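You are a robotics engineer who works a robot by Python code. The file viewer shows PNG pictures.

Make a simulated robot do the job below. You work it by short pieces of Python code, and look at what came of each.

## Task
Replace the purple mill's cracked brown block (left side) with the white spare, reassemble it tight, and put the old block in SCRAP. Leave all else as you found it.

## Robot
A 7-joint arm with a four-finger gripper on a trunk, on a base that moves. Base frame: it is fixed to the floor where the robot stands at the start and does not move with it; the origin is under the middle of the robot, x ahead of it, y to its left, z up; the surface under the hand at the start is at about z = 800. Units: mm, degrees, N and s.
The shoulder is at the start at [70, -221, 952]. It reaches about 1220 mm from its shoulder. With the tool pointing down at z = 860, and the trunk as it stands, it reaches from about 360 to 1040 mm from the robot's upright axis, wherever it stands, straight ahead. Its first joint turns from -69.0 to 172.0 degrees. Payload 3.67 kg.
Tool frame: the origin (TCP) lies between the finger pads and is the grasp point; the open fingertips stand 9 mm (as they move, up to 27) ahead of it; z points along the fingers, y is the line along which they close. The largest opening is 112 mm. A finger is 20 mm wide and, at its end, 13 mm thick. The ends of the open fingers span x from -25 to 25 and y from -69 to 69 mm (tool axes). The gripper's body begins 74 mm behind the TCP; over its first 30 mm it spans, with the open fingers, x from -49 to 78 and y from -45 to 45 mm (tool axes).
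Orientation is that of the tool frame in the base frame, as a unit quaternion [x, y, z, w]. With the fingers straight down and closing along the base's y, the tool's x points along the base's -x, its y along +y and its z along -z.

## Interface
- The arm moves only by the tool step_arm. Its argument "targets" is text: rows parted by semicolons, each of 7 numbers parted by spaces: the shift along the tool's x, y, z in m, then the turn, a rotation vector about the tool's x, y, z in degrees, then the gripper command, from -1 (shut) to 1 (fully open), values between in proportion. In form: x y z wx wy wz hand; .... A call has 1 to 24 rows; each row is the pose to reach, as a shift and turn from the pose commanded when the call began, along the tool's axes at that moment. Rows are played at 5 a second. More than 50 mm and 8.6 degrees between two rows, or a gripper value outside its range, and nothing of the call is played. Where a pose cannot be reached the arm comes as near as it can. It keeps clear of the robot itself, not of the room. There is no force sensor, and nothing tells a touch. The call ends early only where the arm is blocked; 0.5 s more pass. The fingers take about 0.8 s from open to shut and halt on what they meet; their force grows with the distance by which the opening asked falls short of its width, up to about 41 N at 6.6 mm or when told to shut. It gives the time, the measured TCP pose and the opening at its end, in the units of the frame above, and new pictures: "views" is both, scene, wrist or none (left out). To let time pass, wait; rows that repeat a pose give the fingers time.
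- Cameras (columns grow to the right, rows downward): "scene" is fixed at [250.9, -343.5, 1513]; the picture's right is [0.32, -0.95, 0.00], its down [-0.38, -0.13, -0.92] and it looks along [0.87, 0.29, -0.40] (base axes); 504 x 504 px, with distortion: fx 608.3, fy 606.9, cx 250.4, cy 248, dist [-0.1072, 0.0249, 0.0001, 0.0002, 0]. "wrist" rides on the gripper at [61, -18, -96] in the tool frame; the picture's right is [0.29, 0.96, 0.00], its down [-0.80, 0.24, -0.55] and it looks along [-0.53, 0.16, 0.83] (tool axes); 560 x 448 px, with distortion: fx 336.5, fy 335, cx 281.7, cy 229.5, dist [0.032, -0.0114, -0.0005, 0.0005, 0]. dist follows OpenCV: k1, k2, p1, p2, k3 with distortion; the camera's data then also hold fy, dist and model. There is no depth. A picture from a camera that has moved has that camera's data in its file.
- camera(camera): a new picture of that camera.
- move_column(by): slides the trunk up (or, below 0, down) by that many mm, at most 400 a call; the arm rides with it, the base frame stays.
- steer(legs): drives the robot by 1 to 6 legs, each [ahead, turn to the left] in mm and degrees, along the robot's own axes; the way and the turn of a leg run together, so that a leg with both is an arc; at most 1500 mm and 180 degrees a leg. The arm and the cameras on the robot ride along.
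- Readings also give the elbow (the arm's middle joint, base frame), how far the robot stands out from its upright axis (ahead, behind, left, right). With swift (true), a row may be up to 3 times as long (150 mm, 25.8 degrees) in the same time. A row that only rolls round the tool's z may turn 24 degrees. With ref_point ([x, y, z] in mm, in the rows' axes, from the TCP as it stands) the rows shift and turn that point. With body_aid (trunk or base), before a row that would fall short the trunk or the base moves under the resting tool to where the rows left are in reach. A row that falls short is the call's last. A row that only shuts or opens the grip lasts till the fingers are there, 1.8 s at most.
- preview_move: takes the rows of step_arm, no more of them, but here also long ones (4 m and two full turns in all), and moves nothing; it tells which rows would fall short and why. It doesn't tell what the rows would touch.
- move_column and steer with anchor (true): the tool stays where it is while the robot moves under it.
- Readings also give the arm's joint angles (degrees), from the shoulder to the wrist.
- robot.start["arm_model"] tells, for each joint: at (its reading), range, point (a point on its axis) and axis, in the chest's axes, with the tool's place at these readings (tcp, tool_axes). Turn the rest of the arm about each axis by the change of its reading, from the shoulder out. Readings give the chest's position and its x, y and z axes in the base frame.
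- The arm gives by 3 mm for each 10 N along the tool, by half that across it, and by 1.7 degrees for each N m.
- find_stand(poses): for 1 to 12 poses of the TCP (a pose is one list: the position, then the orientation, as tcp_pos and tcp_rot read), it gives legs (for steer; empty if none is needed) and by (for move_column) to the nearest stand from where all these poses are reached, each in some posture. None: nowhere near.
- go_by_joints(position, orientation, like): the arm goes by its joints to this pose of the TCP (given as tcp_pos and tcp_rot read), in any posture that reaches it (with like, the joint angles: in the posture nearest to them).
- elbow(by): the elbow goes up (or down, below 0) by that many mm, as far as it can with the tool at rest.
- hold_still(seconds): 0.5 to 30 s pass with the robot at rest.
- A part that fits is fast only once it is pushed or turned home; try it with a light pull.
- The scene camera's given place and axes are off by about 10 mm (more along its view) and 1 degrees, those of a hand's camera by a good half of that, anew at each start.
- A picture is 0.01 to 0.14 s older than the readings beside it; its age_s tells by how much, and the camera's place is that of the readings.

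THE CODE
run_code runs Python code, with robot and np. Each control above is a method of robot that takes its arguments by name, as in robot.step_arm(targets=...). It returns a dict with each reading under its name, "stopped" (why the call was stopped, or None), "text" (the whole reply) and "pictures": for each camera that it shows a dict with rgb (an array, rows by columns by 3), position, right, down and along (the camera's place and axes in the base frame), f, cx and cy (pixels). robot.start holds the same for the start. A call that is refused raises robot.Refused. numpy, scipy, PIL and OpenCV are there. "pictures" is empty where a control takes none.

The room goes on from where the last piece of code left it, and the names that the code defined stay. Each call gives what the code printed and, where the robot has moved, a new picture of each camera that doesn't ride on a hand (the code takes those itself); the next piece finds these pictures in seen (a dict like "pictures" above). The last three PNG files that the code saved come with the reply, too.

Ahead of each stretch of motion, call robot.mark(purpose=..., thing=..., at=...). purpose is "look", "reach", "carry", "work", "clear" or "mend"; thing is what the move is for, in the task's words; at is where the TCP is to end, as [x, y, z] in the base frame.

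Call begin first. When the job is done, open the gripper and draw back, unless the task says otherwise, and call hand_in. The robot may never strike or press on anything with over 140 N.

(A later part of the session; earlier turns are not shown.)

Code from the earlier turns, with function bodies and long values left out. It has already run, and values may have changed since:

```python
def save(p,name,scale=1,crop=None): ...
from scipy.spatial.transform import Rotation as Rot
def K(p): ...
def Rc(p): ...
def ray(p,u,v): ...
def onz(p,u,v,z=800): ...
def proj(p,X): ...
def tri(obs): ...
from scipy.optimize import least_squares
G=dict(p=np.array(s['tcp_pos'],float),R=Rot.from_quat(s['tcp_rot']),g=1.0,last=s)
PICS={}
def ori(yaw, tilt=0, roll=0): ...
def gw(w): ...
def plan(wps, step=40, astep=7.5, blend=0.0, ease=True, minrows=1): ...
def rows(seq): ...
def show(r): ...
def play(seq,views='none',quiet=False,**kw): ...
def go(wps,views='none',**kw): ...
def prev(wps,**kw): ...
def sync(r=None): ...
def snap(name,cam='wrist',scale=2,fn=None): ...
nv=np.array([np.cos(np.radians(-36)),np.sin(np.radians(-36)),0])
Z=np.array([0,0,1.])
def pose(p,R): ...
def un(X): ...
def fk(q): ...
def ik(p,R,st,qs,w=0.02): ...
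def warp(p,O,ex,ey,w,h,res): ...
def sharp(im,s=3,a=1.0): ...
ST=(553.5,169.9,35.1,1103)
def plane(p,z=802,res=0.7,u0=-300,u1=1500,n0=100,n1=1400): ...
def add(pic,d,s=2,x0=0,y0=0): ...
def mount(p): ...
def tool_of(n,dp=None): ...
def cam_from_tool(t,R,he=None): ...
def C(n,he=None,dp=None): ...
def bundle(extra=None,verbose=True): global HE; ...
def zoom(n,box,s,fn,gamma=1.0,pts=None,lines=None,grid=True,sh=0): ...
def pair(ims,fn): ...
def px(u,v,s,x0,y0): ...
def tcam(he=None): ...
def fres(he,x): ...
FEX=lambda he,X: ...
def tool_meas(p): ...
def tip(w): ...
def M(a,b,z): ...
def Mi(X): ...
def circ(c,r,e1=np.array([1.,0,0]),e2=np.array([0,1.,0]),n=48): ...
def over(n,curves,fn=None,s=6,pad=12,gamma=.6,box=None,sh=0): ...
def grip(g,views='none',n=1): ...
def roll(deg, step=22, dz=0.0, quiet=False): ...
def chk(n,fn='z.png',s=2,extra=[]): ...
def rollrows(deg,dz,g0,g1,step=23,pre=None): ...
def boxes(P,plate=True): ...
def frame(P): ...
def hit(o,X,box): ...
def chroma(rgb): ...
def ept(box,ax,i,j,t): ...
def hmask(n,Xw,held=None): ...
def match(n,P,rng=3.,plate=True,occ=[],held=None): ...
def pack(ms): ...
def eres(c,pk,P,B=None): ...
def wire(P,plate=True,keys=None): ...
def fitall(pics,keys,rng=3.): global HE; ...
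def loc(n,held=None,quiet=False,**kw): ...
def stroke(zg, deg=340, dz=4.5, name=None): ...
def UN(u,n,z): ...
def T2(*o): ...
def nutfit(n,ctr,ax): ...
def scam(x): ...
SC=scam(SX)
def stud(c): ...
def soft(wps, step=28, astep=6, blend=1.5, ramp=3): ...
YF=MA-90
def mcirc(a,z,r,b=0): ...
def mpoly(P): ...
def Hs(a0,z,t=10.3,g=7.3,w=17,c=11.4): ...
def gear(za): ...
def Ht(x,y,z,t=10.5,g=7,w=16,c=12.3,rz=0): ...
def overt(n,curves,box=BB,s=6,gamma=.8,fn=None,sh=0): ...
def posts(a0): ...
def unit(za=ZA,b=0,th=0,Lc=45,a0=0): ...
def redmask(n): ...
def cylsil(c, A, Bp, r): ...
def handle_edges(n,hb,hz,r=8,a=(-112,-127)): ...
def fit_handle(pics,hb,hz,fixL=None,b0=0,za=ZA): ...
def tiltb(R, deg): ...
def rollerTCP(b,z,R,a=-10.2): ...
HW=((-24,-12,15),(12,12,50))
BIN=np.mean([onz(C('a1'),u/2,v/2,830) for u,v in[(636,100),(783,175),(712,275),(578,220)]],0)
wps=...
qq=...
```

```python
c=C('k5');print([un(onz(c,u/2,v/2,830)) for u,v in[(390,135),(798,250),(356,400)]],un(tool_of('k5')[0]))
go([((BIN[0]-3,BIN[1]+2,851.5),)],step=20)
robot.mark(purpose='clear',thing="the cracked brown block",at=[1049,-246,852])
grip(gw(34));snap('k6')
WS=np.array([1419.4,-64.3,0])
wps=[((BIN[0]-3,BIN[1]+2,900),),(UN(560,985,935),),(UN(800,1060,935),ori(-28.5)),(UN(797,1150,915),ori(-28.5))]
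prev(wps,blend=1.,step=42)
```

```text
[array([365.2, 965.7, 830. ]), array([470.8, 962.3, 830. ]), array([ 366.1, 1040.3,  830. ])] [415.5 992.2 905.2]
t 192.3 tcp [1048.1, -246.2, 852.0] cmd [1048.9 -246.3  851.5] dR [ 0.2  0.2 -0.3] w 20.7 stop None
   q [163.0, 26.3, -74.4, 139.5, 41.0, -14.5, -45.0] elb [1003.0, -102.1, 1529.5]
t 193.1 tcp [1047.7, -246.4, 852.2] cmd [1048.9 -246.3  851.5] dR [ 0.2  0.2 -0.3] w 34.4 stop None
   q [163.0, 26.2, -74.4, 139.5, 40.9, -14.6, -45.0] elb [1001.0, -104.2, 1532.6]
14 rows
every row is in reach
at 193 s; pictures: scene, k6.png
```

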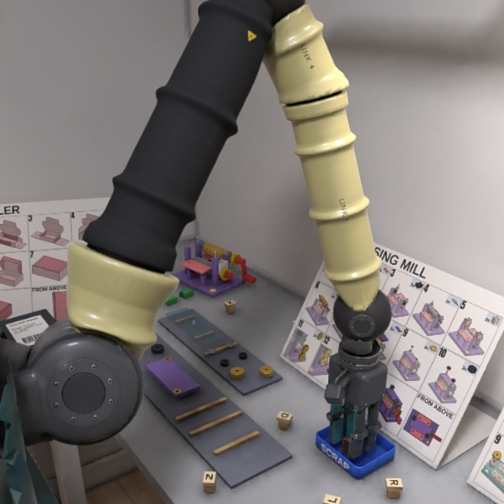

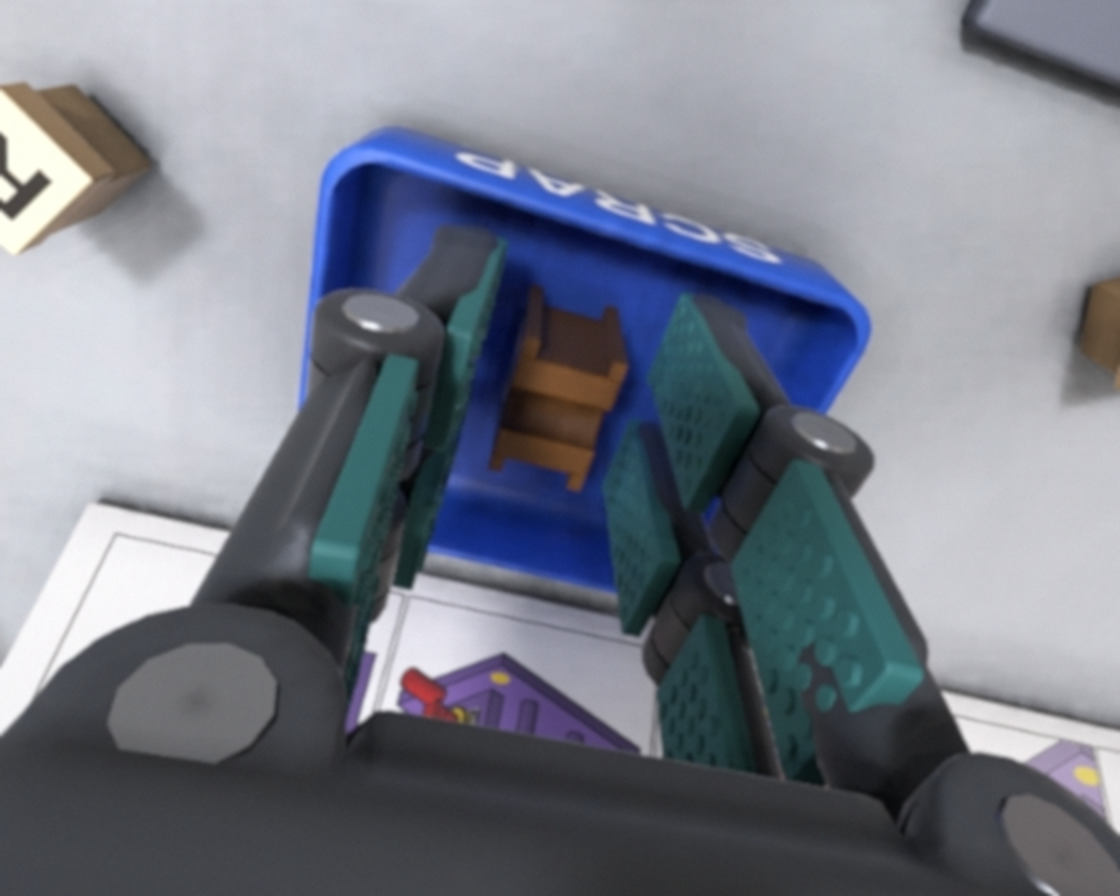

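```python
robot.mark(purpose='reach',thing="the white spare block",at=[1415,-62,848])
go(wps,blend=1.,step=42);snap('l1')
PICS['s6']=robot.camera(camera='scene')['pictures']['scene'];zoom('s6',(230,130,390,350),5,'z.png',.8)
```

```text
t 196.5 tcp [1397.3, -31.1, 916.2] cmd [1398.8  -31.2  915. ] dR [ 0.1 -0.1  0.3] w 34.4 stop None
   q [133.6, 5.0, -50.5, 105.7, 44.8, -47.5, -12.0] elb [1100.4, 194.1, 1442.7]
at 197 s; pictures: scene, l1.png, z.png
```

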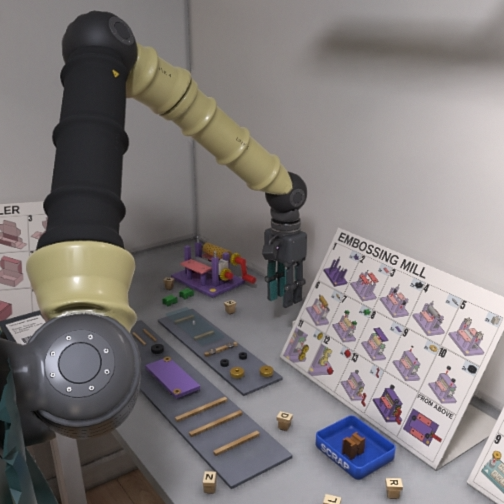

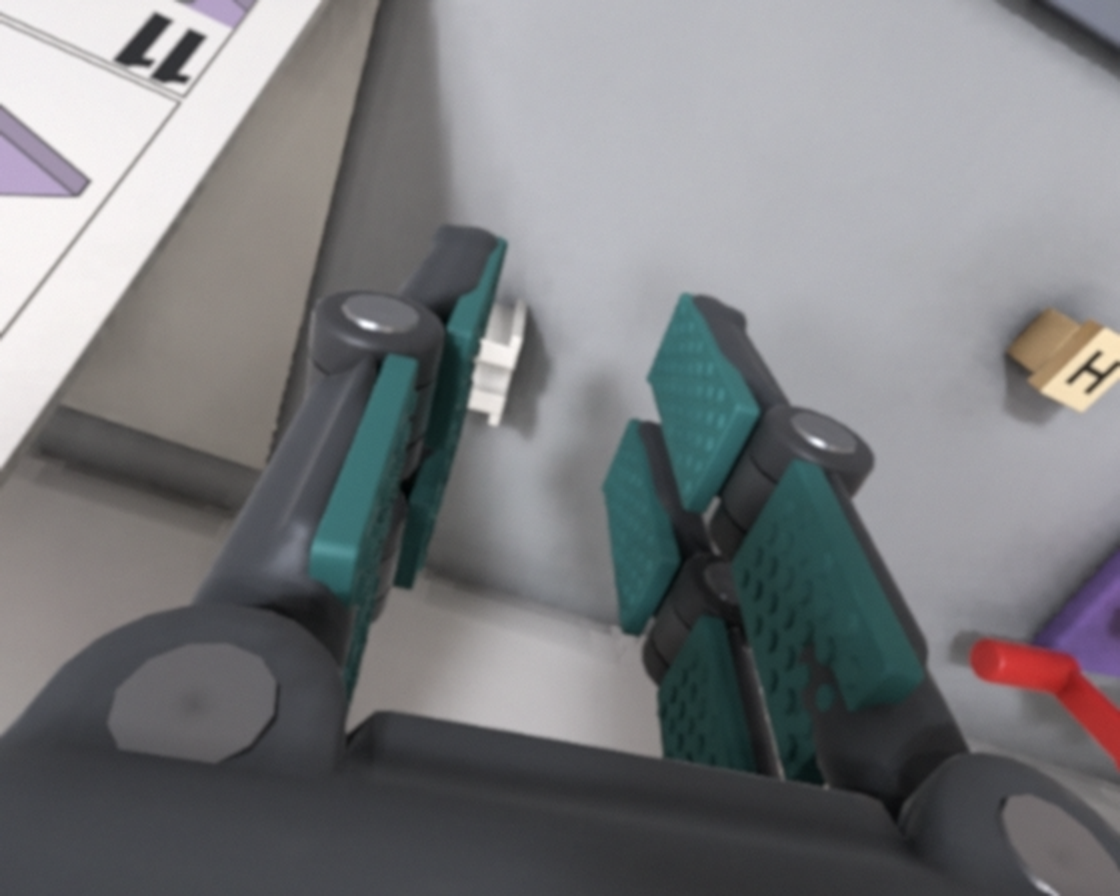

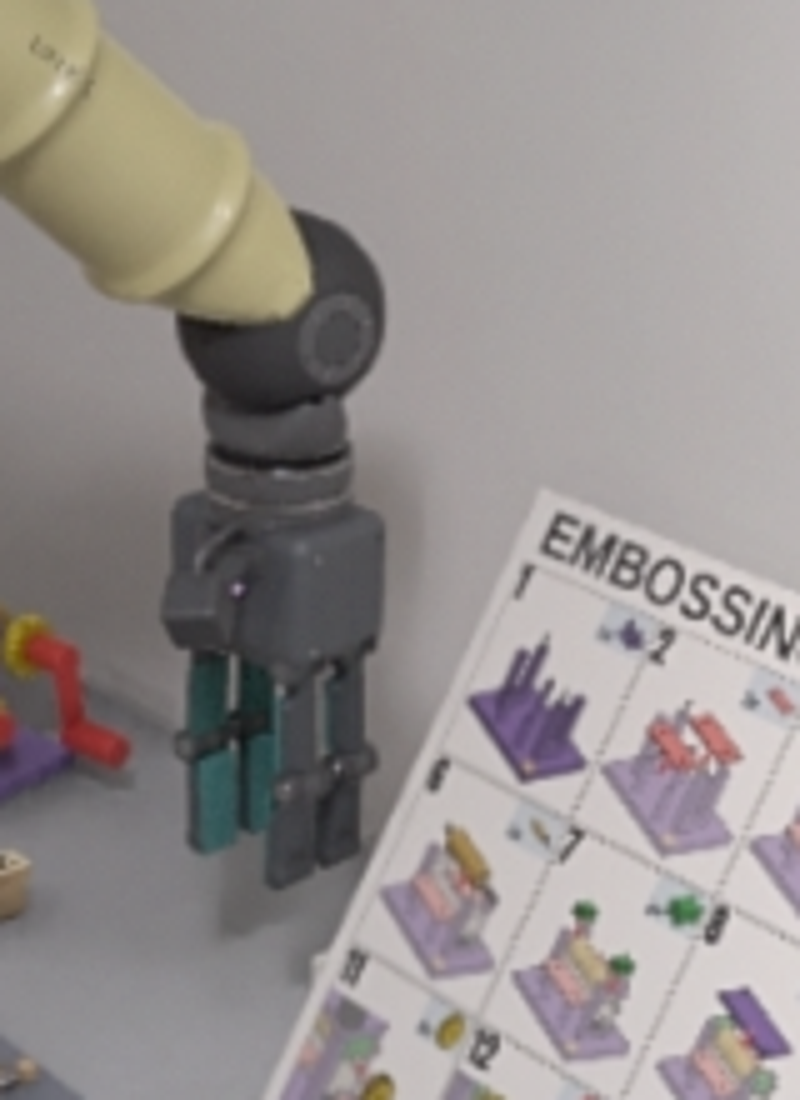

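```python
c=C('l1');Np=-nv*.866+Z*.5;P0=np.array([1299.8,-50.5,802.])
for u,v in[(325,0),(160,230),(0,472)]:
    o,d=ray(c,u/2,v/2);print(un(o+d*((P0-o)@Np)/(d@Np)))
def Hw(c0,yaw,z,t=10.3,g=6.9,w=15.8,cc=12.2):
    P=np.array([(yy,xx,0) for xx,yy in[(-t,-w),(-g,-w),(-g,-cc),(g,-cc),(g,-w),(t,-w),(t,w),(g,w),(g,cc),(-g,cc),(-g,w),(-t,w),(-t,-w)]],float)
    return Rot.from_euler('z',yaw,degrees=True).apply(P)+[c0[0],c0[1],z]
pair([over('l1',[Hw(WS,-28.5,830),Hw(WS,-28.5,800)],s=9,gamma=1.2,box=(205,135,285,225)),over('f1',[Hw(WS,-28.5,830),Hw(WS,-28.5,800)],s=9,gamma=1.2,box=(480,215,560,295))],'z.png')
print(tri([(c,247.5,212),(C('f1'),*px(545,308,9,480,215))]))
```

```text
[ 726.2 1108.   848.3]
[ 724.5 1141.9  907.1]
[ 725.1 1164.   945.4]
(array([1439.2,  -61.7,  830.4]), [array([-0.5,  0.6]), array([-0.6,  0. ])])
at 197 s; pictures: z.png
```

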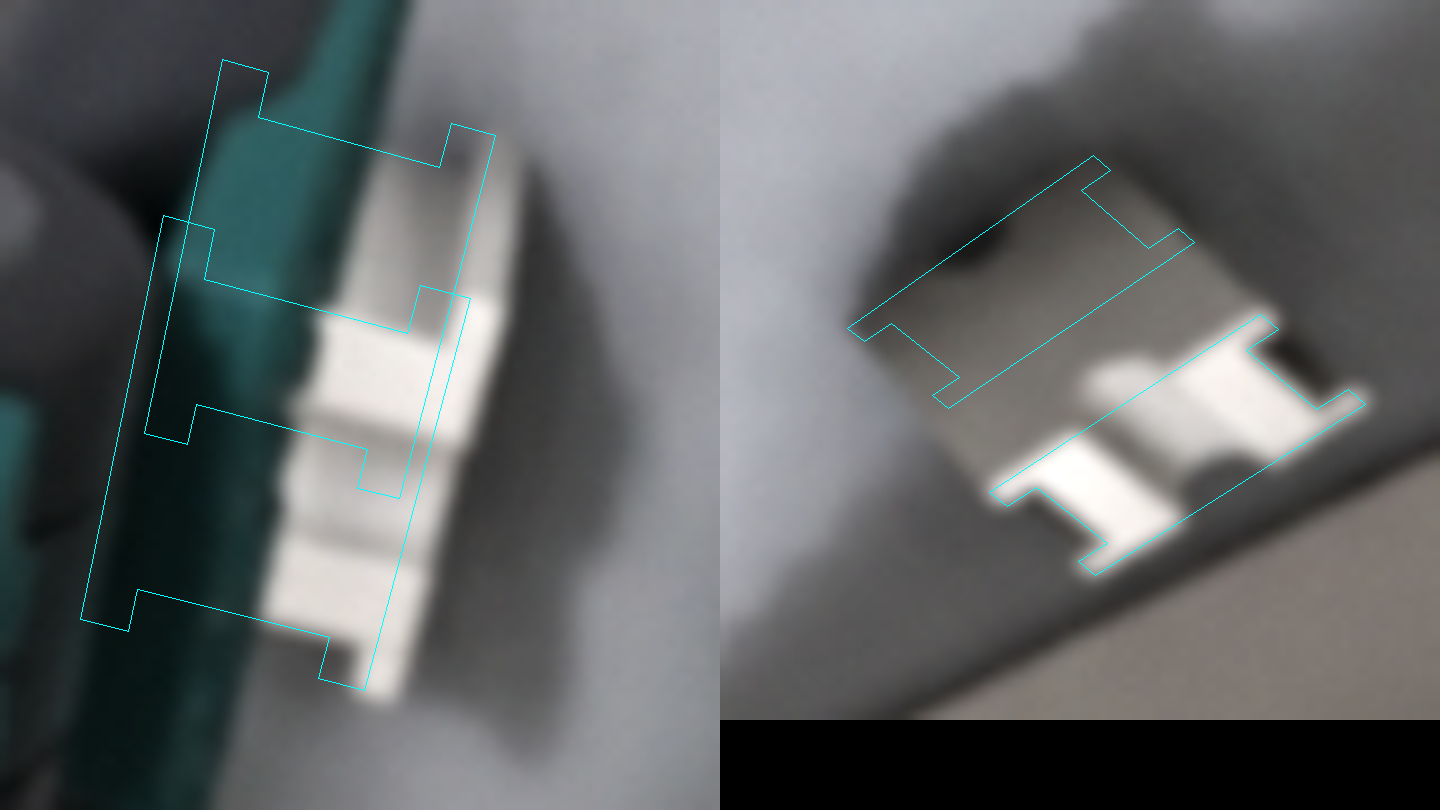

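```python
WS=np.array([1420.4,-62.5,0]);yw=-28.3;dv=np.array([np.cos(np.radians(yw)),np.sin(np.radians(yw)),0])
Pg=WS-5.5*dv+np.array([.8,0,0])
go([(Pg+np.array([0,0,885]),ori(yw)),(Pg+868*Z,ori(yw))],step=22,blend=.6);snap('l2',scale=0)
t,R=tool_of('l2');print(t-G['p'])
over('l2',[Hw(WS,yw,830),Hw(WS,yw,800)],'z.png',s=7,gamma=1.2,box=(215,125,345,255))
```

```text
t 197.7 tcp [1416.4, -60.6, 869.6] cmd [1416.4  -59.9  868. ] dR [0.  0.  0.1] w 34.4 stop None
   q [130.0, 10.1, -49.3, 102.4, 45.8, -45.0, -14.5] elb [1138.2, 164.8, 1412.1]
[ 0.1 -0.2  1. ]
at 198 s; pictures: scene, z.png
```

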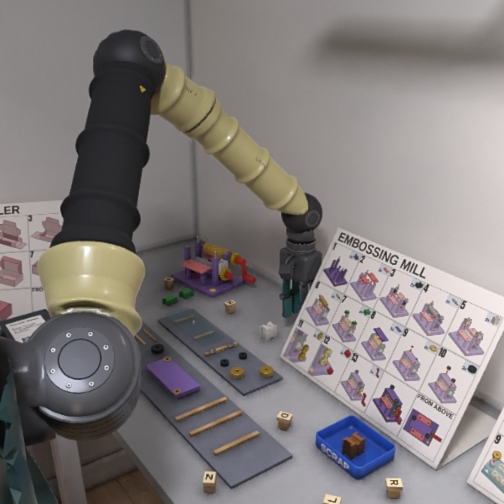

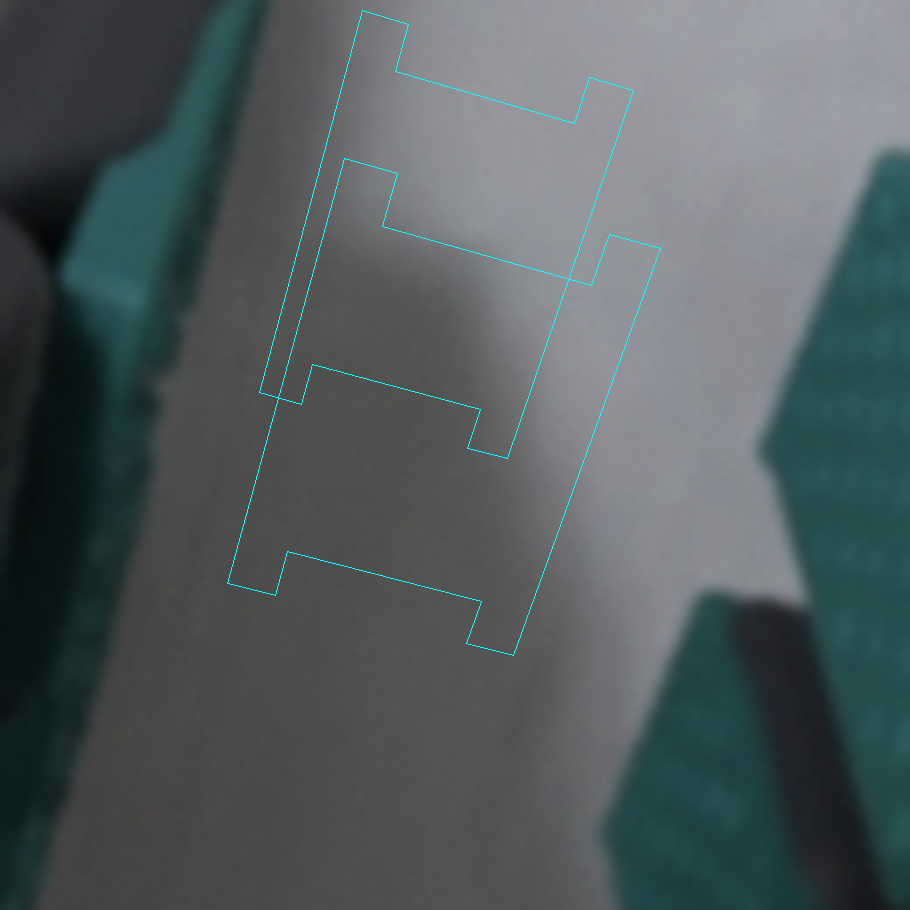

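```python
PICS['s7']=robot.camera(camera='scene')['pictures']['scene']
pair([zoom('s6',(240,270,340,370),8,None,.8),zoom('s7',(240,270,340,370),8,None,.8)],'z.png')
snap('l3');print(onz(SC,268,338,800),un(onz(SC,268,338,800)))
```

```text
[1373.9   -0.8  800. ] [ 806.9 1112.   800. ]
at 198 s; pictures: z.png, l3.png
```

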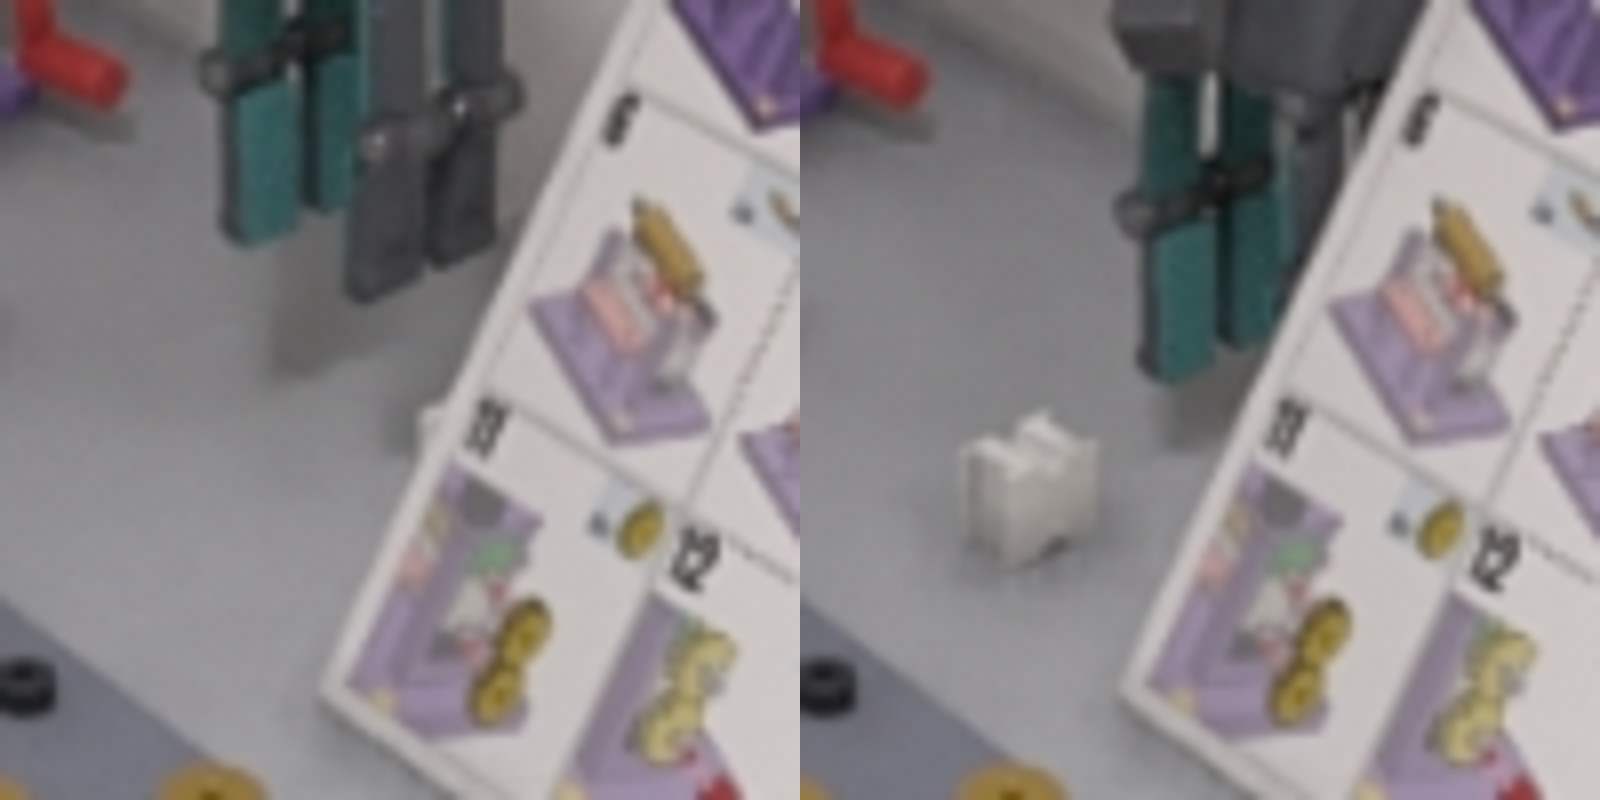

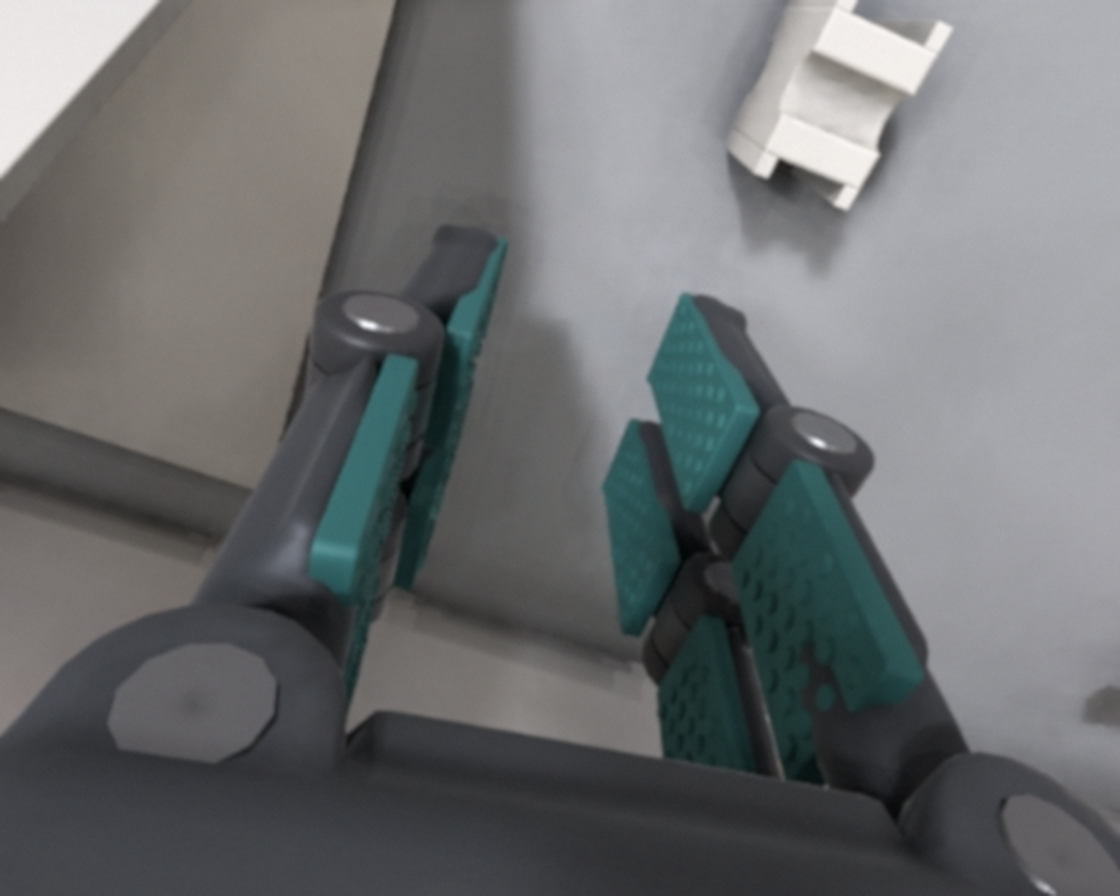

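```python
c=C('l3');cor=[(768,180),(846,211),(953,26)]
Q=[onz(c,u/2-.25,v/2-.25,830) for u,v in cor];print(Q,np.linalg.norm(Q[0]-Q[1]),np.linalg.norm(Q[2]-Q[1]))
WS=(Q[0]+Q[2])/2*[1,1,0];d=Q[1]-Q[2];yw=np.degrees(np.arctan2(d[1],d[0]));d2=Q[1]-Q[0];print(WS,un(WS),yw,np.degrees(np.arctan2(d2[1],d2[0]))-90)
over('l3',[Hw(WS,yw,830),Hw(WS,yw,800)],'z.png',s=7,gamma=1.5,box=(350,0,490,120))
```

```text
[array([1388.7,  -12.8,  830. ]), array([1397.8,    2.1,  830. ]), array([1370. ,   19.1,  830. ])] 17.555453423883353 32.57743365345319
[1379.4    3.1    0. ] [ 813.3 1114.1    0. ] -31.397441300915663 -31.518597845238332
at 198 s; pictures: z.png
```

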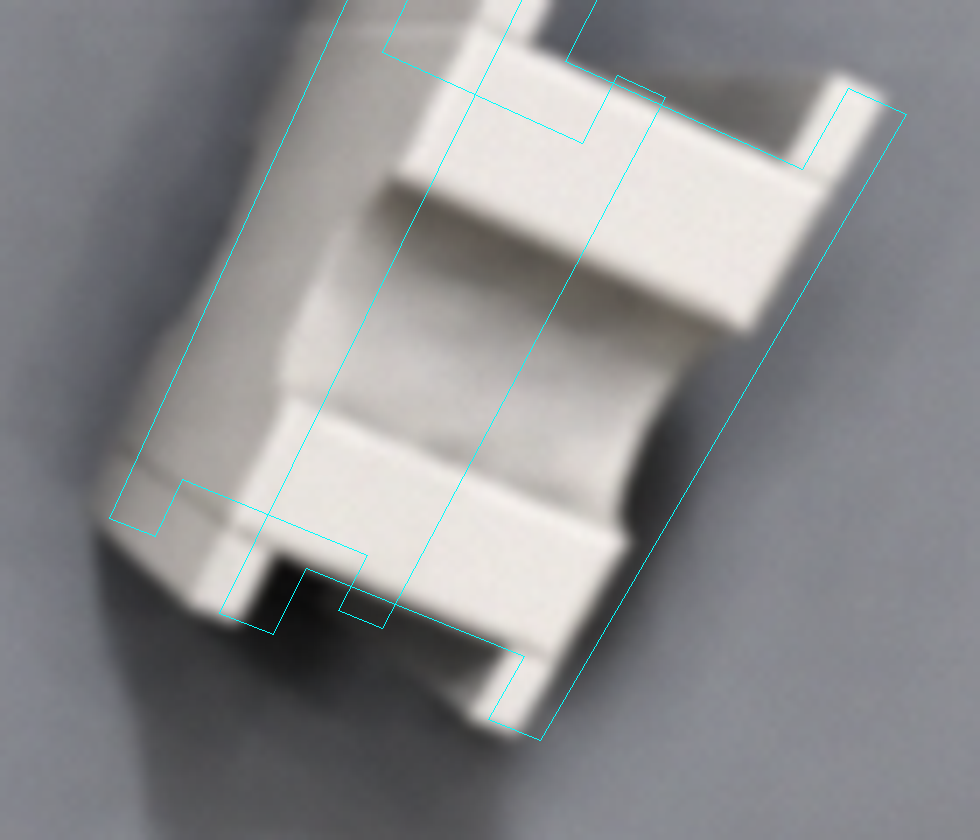

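```python
def Hpts(t,g,w,cc): return np.array([(yy,xx,0) for xx,yy in[(-t,-w),(-g,-w),(-g,-cc),(g,-cc),(g,-w),(t,-w),(t,w),(g,w),(g,cc),(-g,cc),(-g,w),(-t,w)]],float)
# index in Hpts -> picked pixel (x along the block's width points away from the camera)
pick={11:(186,607),10:(236,628),9:(277,549),8:(513,652),7:(469,716),6:(518,738),5:(886,96),4:(839,73),3:(787,160),2:(523,46)}
def f(x):
    P=Rot.from_euler('z',x[2],degrees=True).apply(Hpts(*x[3:7]))+[x[0],x[1],830]
    return (proj(c,P[list(pick)])-np.array([px(*q,7,350,0) for q in pick.values()])).ravel()
r=least_squares(f,[WS[0],WS[1],yw,10.3,6.9,15.8,12.2]);print(np.round(r.x,2).tolist(),r.fun)
WS=np.array([r.x[0],r.x[1],0]);yw=r.x[2];HD=r.x[3:7].copy();dv=np.array([np.cos(np.radians(yw)),np.sin(np.radians(yw)),0])
Pg=WS-5.5*dv
robot.mark(purpose='mend',thing="the white spare block",at=[float(Pg[0]),float(Pg[1]),847])
go([(Pg+np.array([6,-10,872]),ori(yw)),(Pg+866*Z,ori(yw))],step=25,blend=.5);snap('l4',scale=0)
t,R=tool_of('l4');print(t-G['p'])
over('l4',[Hw(WS,yw,830,*HD),Hw(WS,yw,800,*HD)],'z.png',s=7,gamma=1.2,box=(215,115,345,245))
```

```text
[1378.5, 1.81, -31.31, 10.54, 7.53, 16.12, 12.1] [ 0.2  0.  -0.  -0.2 -0.6  0.4 -0.2 -0.6  0.4  0.4 -0.  -0.1  0.3 -0.  -0.3 -0.2 -0.2  0.4  0.3 -0.2]
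t 199.3 tcp [1373.8, 5.1, 866.8] cmd [1373.8    4.7  866. ] dR [ 0.1 -0.1 -0.2] w 34.4 stop None
   q [131.6, 3.7, -46.1, 109.8, 49.2, -42.0, -11.1] elb [1104.9, 212.9, 1426.5]
[ 0.4 -0.8  0.2]
at 199 s; pictures: scene, z.png
```

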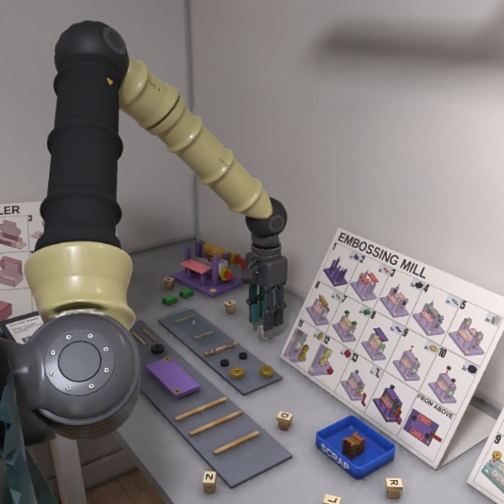

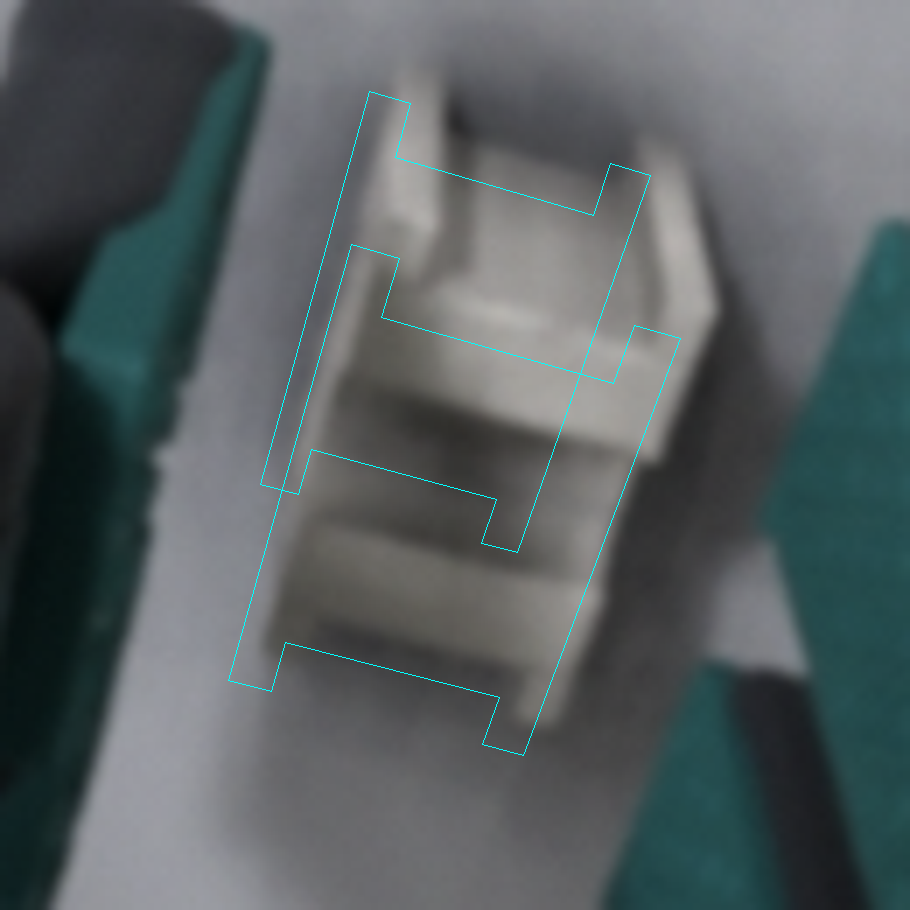

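```python
c=C('l4');pick={5:(719,312),4:(671,300),6:(560,728),7:(515,712),1:(436,232),0:(388,220),3:(652,352)}
def f(x):
    P=Rot.from_euler('z',x[2],degrees=True).apply(Hpts(*HD))+[x[0],x[1],830]
    return (proj(c,P[list(pick)])-np.array([px(*q,7,215,115) for q in pick.values()])).ravel()
r=least_squares(f,[WS[0],WS[1],yw]);print(np.round(r.x,2).tolist(),r.fun)
e=tool_of('l4')[0]-G['p'];Pg=np.array([r.x[0],r.x[1],0])-5.5*dv-e*[1,1,0]
robot.mark(purpose='reach',thing="the white spare block",at=[float(Pg[0]),float(Pg[1]),847])
go([(Pg+858*Z,),(Pg+847*Z,ori(yw),gw(31))],step=12);snap('l5',scale=0)
grip(-1);snap('l6',scale=0)
def HtT(x,y,z,rz=0): return Ht(x,y,z,HD[0],HD[1],HD[2],HD[3],rz)
pair([overt(n,[HtT(-5.5,0,17.5),HtT(-5.5,0,47.5)],box=(215,125,345,265),gamma=1.) for n in('l5','l6')],'z.png')
```

```text
[1377.3, 4.51, -31.06] [-0.1 -0.4  0.2 -0.5 -0.2  0.7  0.3  1.5  0.  -0.4 -0.  -0.7 -0.2  0.4]
t 200.5 tcp [1371.2, 7.7, 848.2] cmd [1372.2    8.1  847. ] dR [ 0.1 -0.   0. ] w 31.0 stop None
   q [130.6, 4.5, -44.6, 109.9, 50.1, -40.3, -11.1] elb [1111.0, 210.5, 1420.7]
t 201.1 tcp [1371.0, 7.7, 848.4] cmd [1372.2    8.1  847. ] dR [0.1 0.1 0. ] w 20.4 stop None
   q [130.7, 4.5, -44.6, 109.9, 50.1, -40.4, -11.0] elb [1111.0, 210.5, 1420.7]
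at 201 s; pictures: scene, z.png
```

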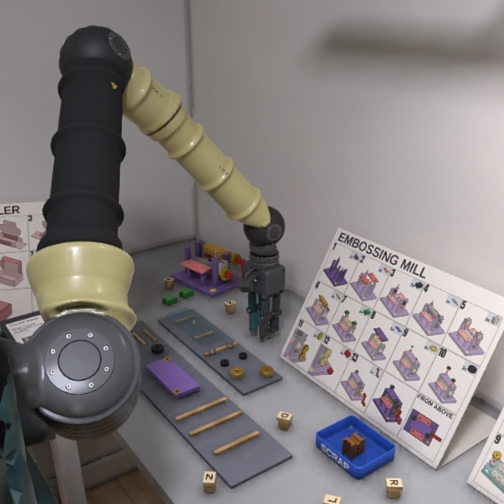

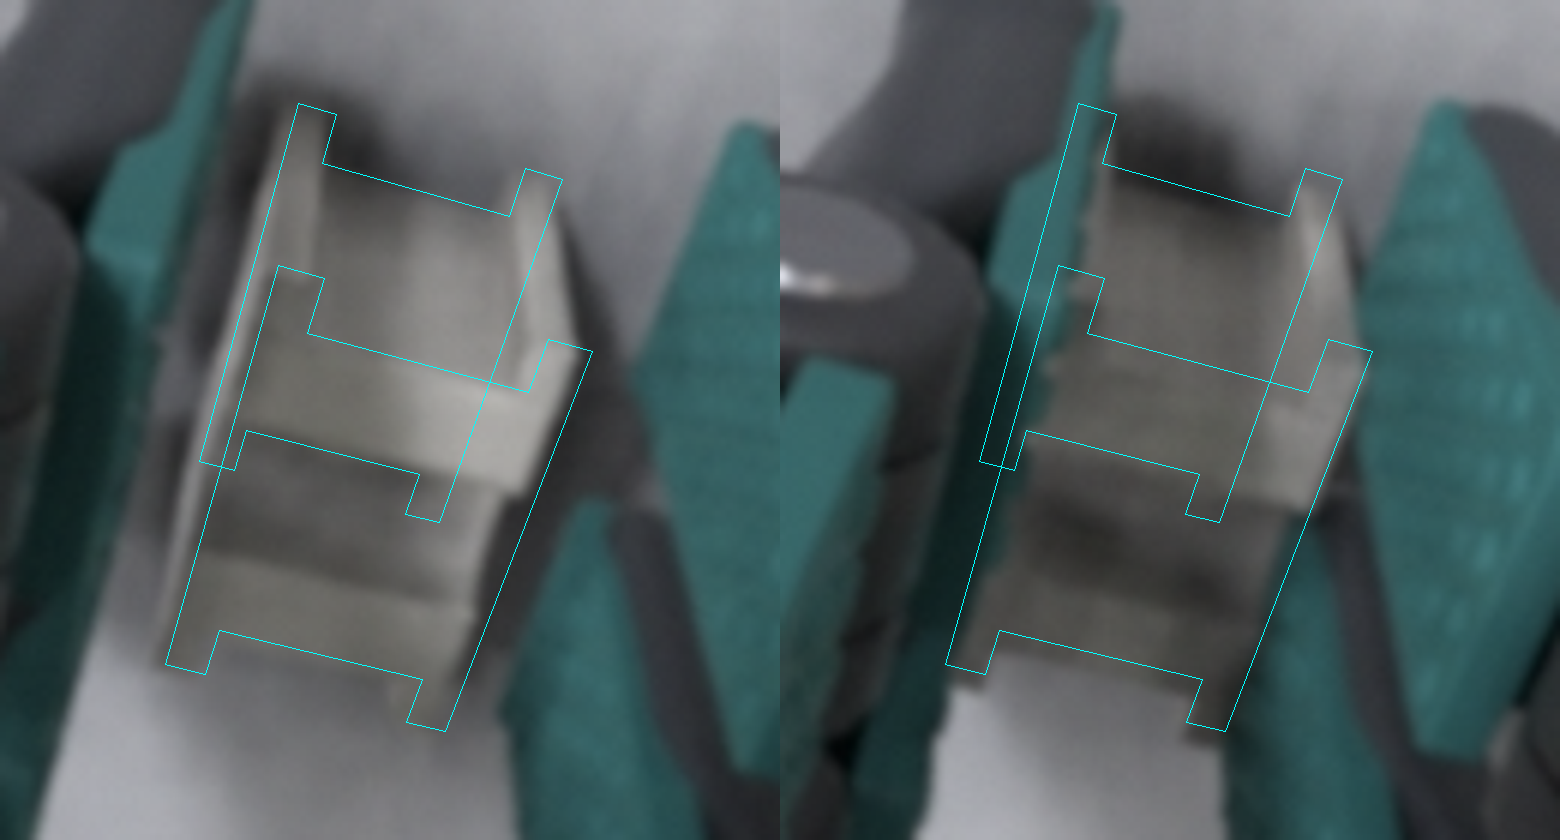

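```python
robot.mark(purpose='carry',thing="the white spare block",at=[float(x) for x in M(55.2,-6.5,893)])
go([(G['p']+np.array([3,5,60]),),(M(-90,-75,968),ori(YF)),(M(45,-25,970),),(M(55.2,-7.5,962),),(M(55.2,-7,947),)],step=40,blend=.6)
snap('m1',scale=0);t,R=loc('m1',held=HW)
pair([overt(n,[HtT(-5.7,0,17.7),HtT(-5.7,0,47.7)],box=(215,125,345,265),gamma=g) for n,g in(('k5',.6),('m1',1.))],'z.png')
zoom('m1',(205,95,355,275),7,'z2.png',1.,sh=.7)
```

```text
t 204.3 tcp [1625.6, 295.9, 949.1] cmd [1624.7  295.2  947. ] dR [0.  0.1 0. ] w 20.4 stop None
   q [112.4, 0.5, -46.0, 52.6, 43.5, -73.7, 24.1] elb [1155.7, 287.8, 1279.6]
m1 pts 104 med 0.3 tcp [1625.8  295.2  947.9] mill [ 55.7  -6.1 947.9] err [1.  0.  0.9] rot [-0.  -0.  -0.1] sd [0.3 0.2 0.3]
at 204 s; pictures: scene, z.png, z2.png
```

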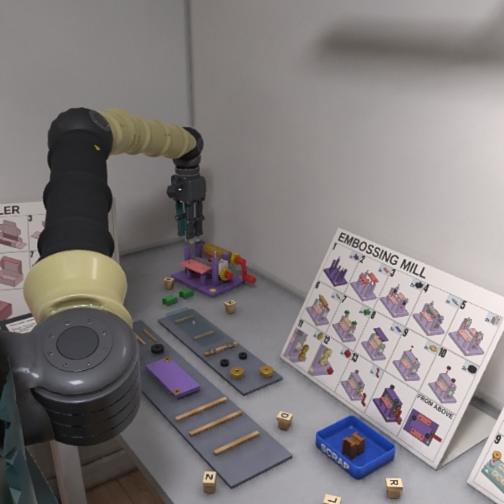

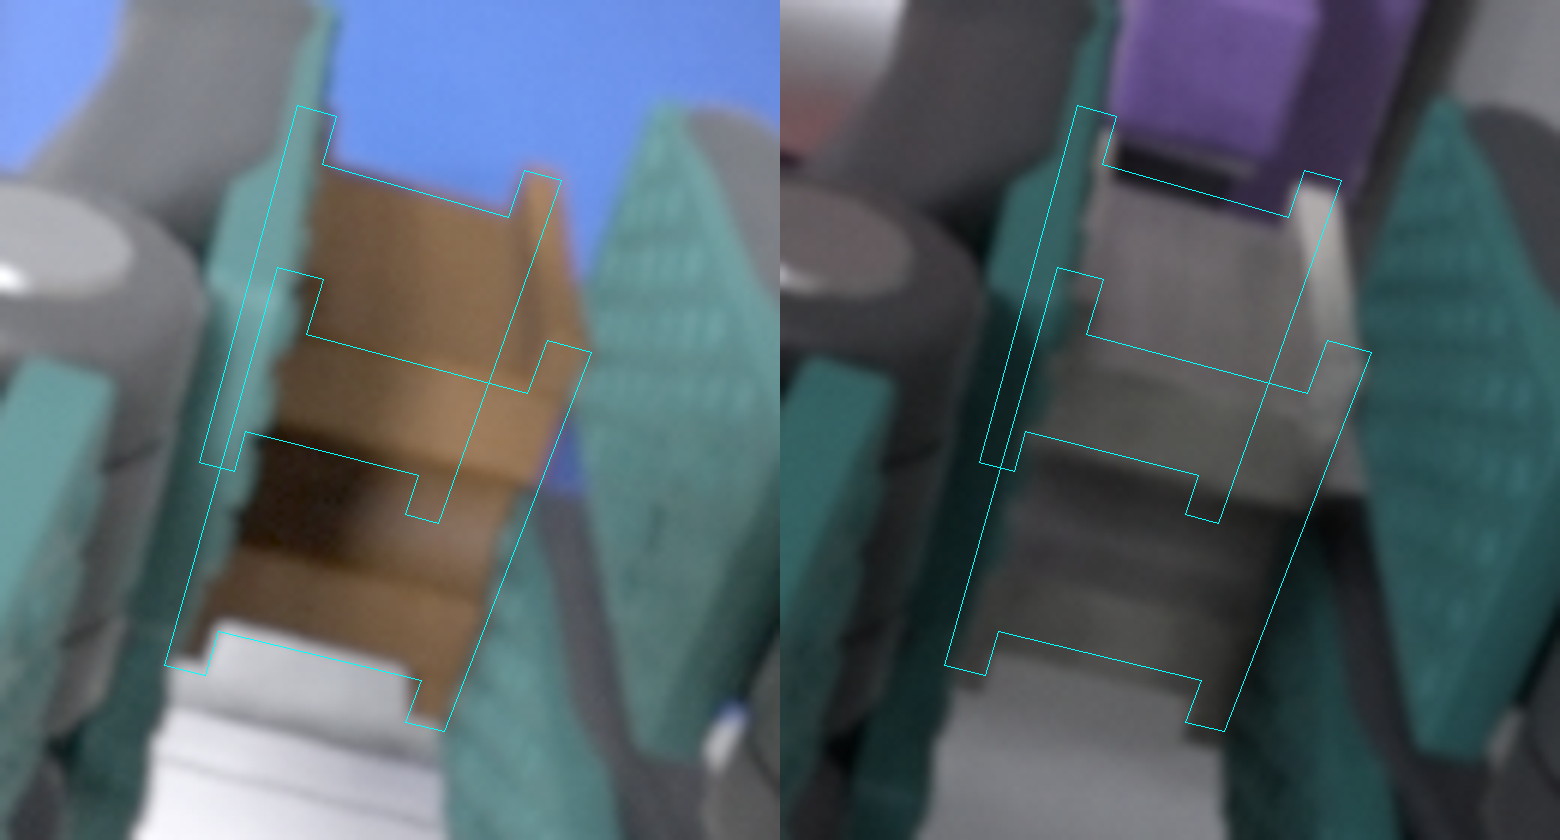

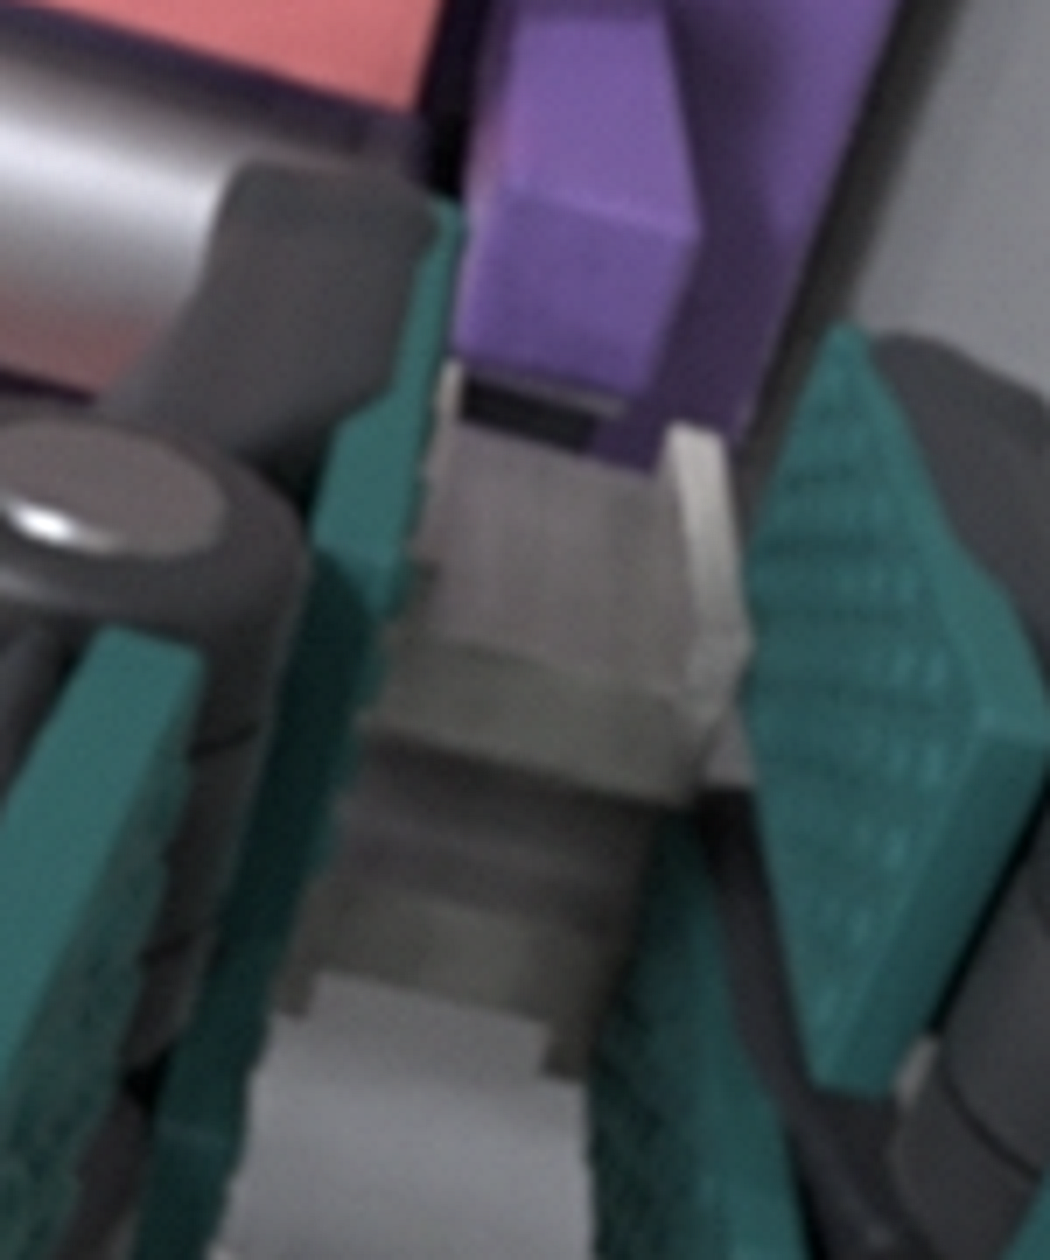

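```python
go([(M(55.0,-7.5,935),)],step=4);snap('m2',scale=0);t,R=loc('m2',held=HW)
pair([zoom(n,(215,115,345,265),6,None,g) for n,g in(('k4',.6),('m2',.9))],'z.png')
```

```text
t 205.6 tcp [1625.0, 295.2, 934.9] cmd [1624.2  295.2  935. ] dR [ 0.1 -0.   0.2] w 20.4 stop None
   q [112.0, 0.4, -45.5, 53.3, 43.6, -72.6, 23.9] elb [1157.5, 288.2, 1276.3]
m2 pts 104 med 0.25 tcp [1624.6  295.1  934.6] mill [ 55.1  -7.1 934.6] err [ 0.4 -0.1 -0.4] rot [-0.   0.  -0.2] sd [0.2 0.2 0.2]
at 206 s; pictures: scene, z.png
```

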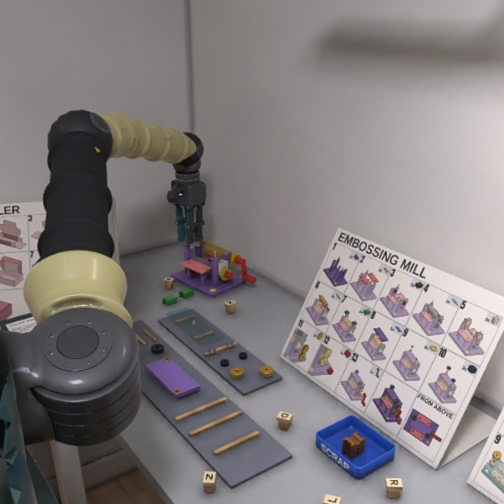

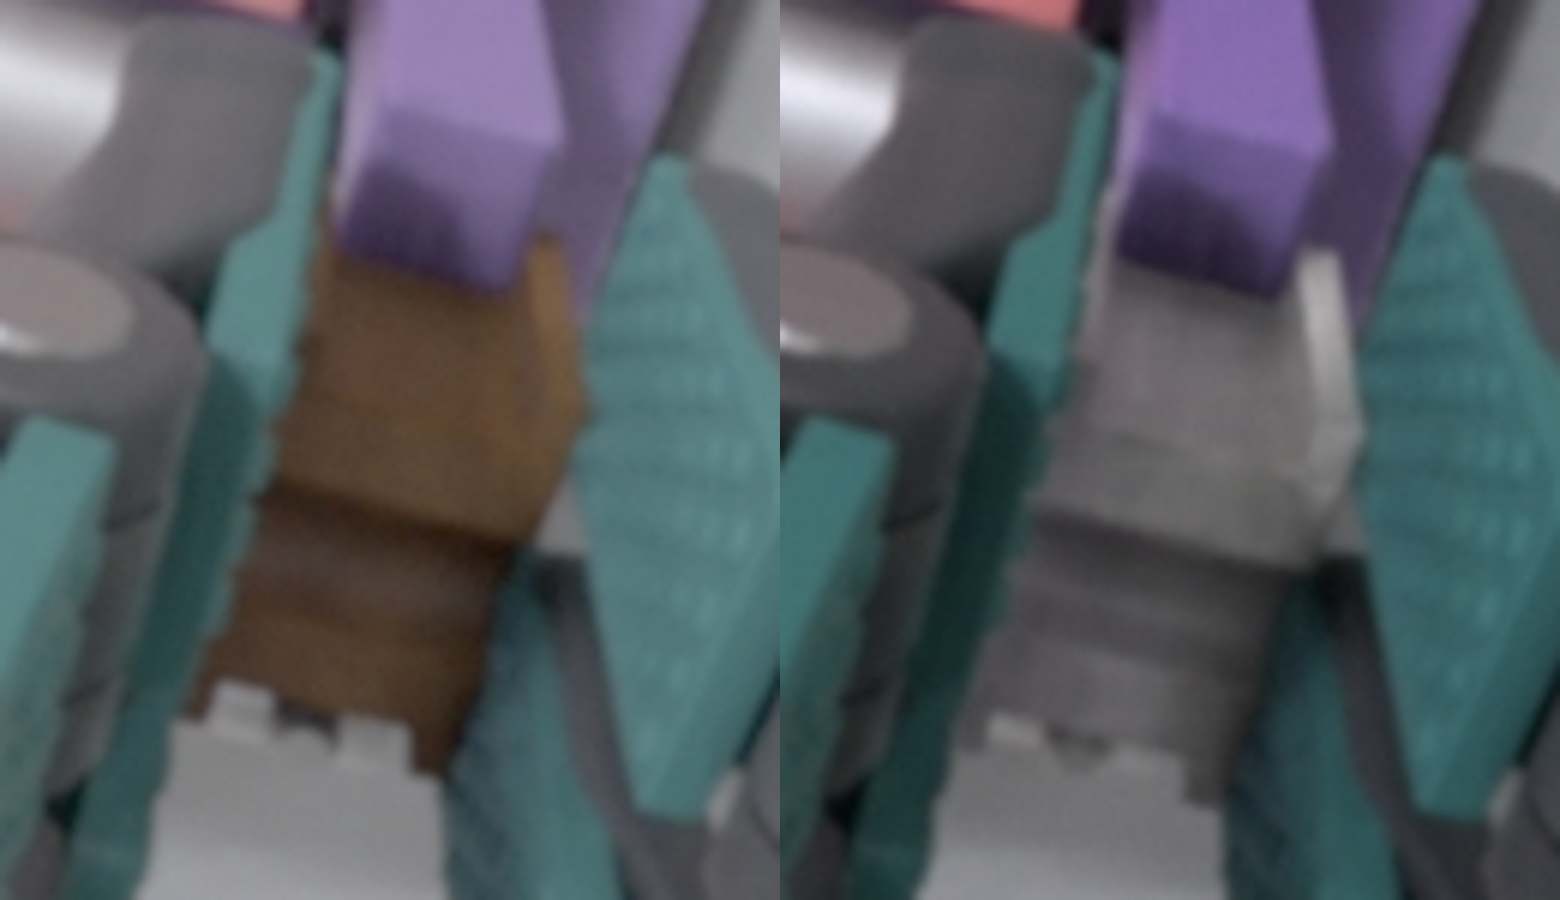

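```python
go([(M(55.2,-7.3,890.5),)],step=6);snap('m3',scale=0);t,R=loc('m3',held=HW)
robot.mark(purpose='clear',thing="the white spare block",at=[float(x) for x in M(55.2,-7.3,891)])
grip(gw(30));snap('m4',scale=0);t,R=loc('m4',held=HW)
cv=[Hs(55.2,875.3,10.5,7.5,16.1,12.1)]+posts(55.2)
pair([over('k2',cv,s=5,gamma=.6,box=(225,140,335,280)),over('m3',cv,s=5,gamma=.7,box=(225,140,335,280)),over('m4',cv,s=5,gamma=.7,box=(225,140,335,280))],'z.png')
```

```text
t 207.5 tcp [1623.8, 296.2, 892.9] cmd [1624.5  295.3  890.5] dR [ 0.1 -0.1 -0.1] w 20.4 stop None
   q [109.8, 0.7, -44.1, 53.8, 43.8, -69.5, 23.7] elb [1163.8, 287.4, 1254.6]
m3 pts 71 med 0.12 tcp [1624.3  295.5  891.9] mill [ 55.3  -7.5 891.9] err [-0.2  0.2  1.4] rot [-0.2 -0.4 -0.2] sd [0.1 0.2 0.2]
t 208.2 tcp [1623.8, 296.1, 890.2] cmd [1624.5  295.3  890.5] dR [ 0.1 -0.1 -0.1] w 30.5 stop None
   q [109.8, 0.7, -44.0, 53.9, 43.8, -69.4, 23.7] elb [1165.5, 286.9, 1256.8]
m4 pts 89 med 0.23 tcp [1623.7  295.7  889.3] mill [ 55.2  -8.2 889.3] err [-0.8  0.4 -1.2] rot [ 0.1 -0.4 -0.3] sd [0.1 0.1 0.2]
at 208 s; pictures: scene, z.png
```

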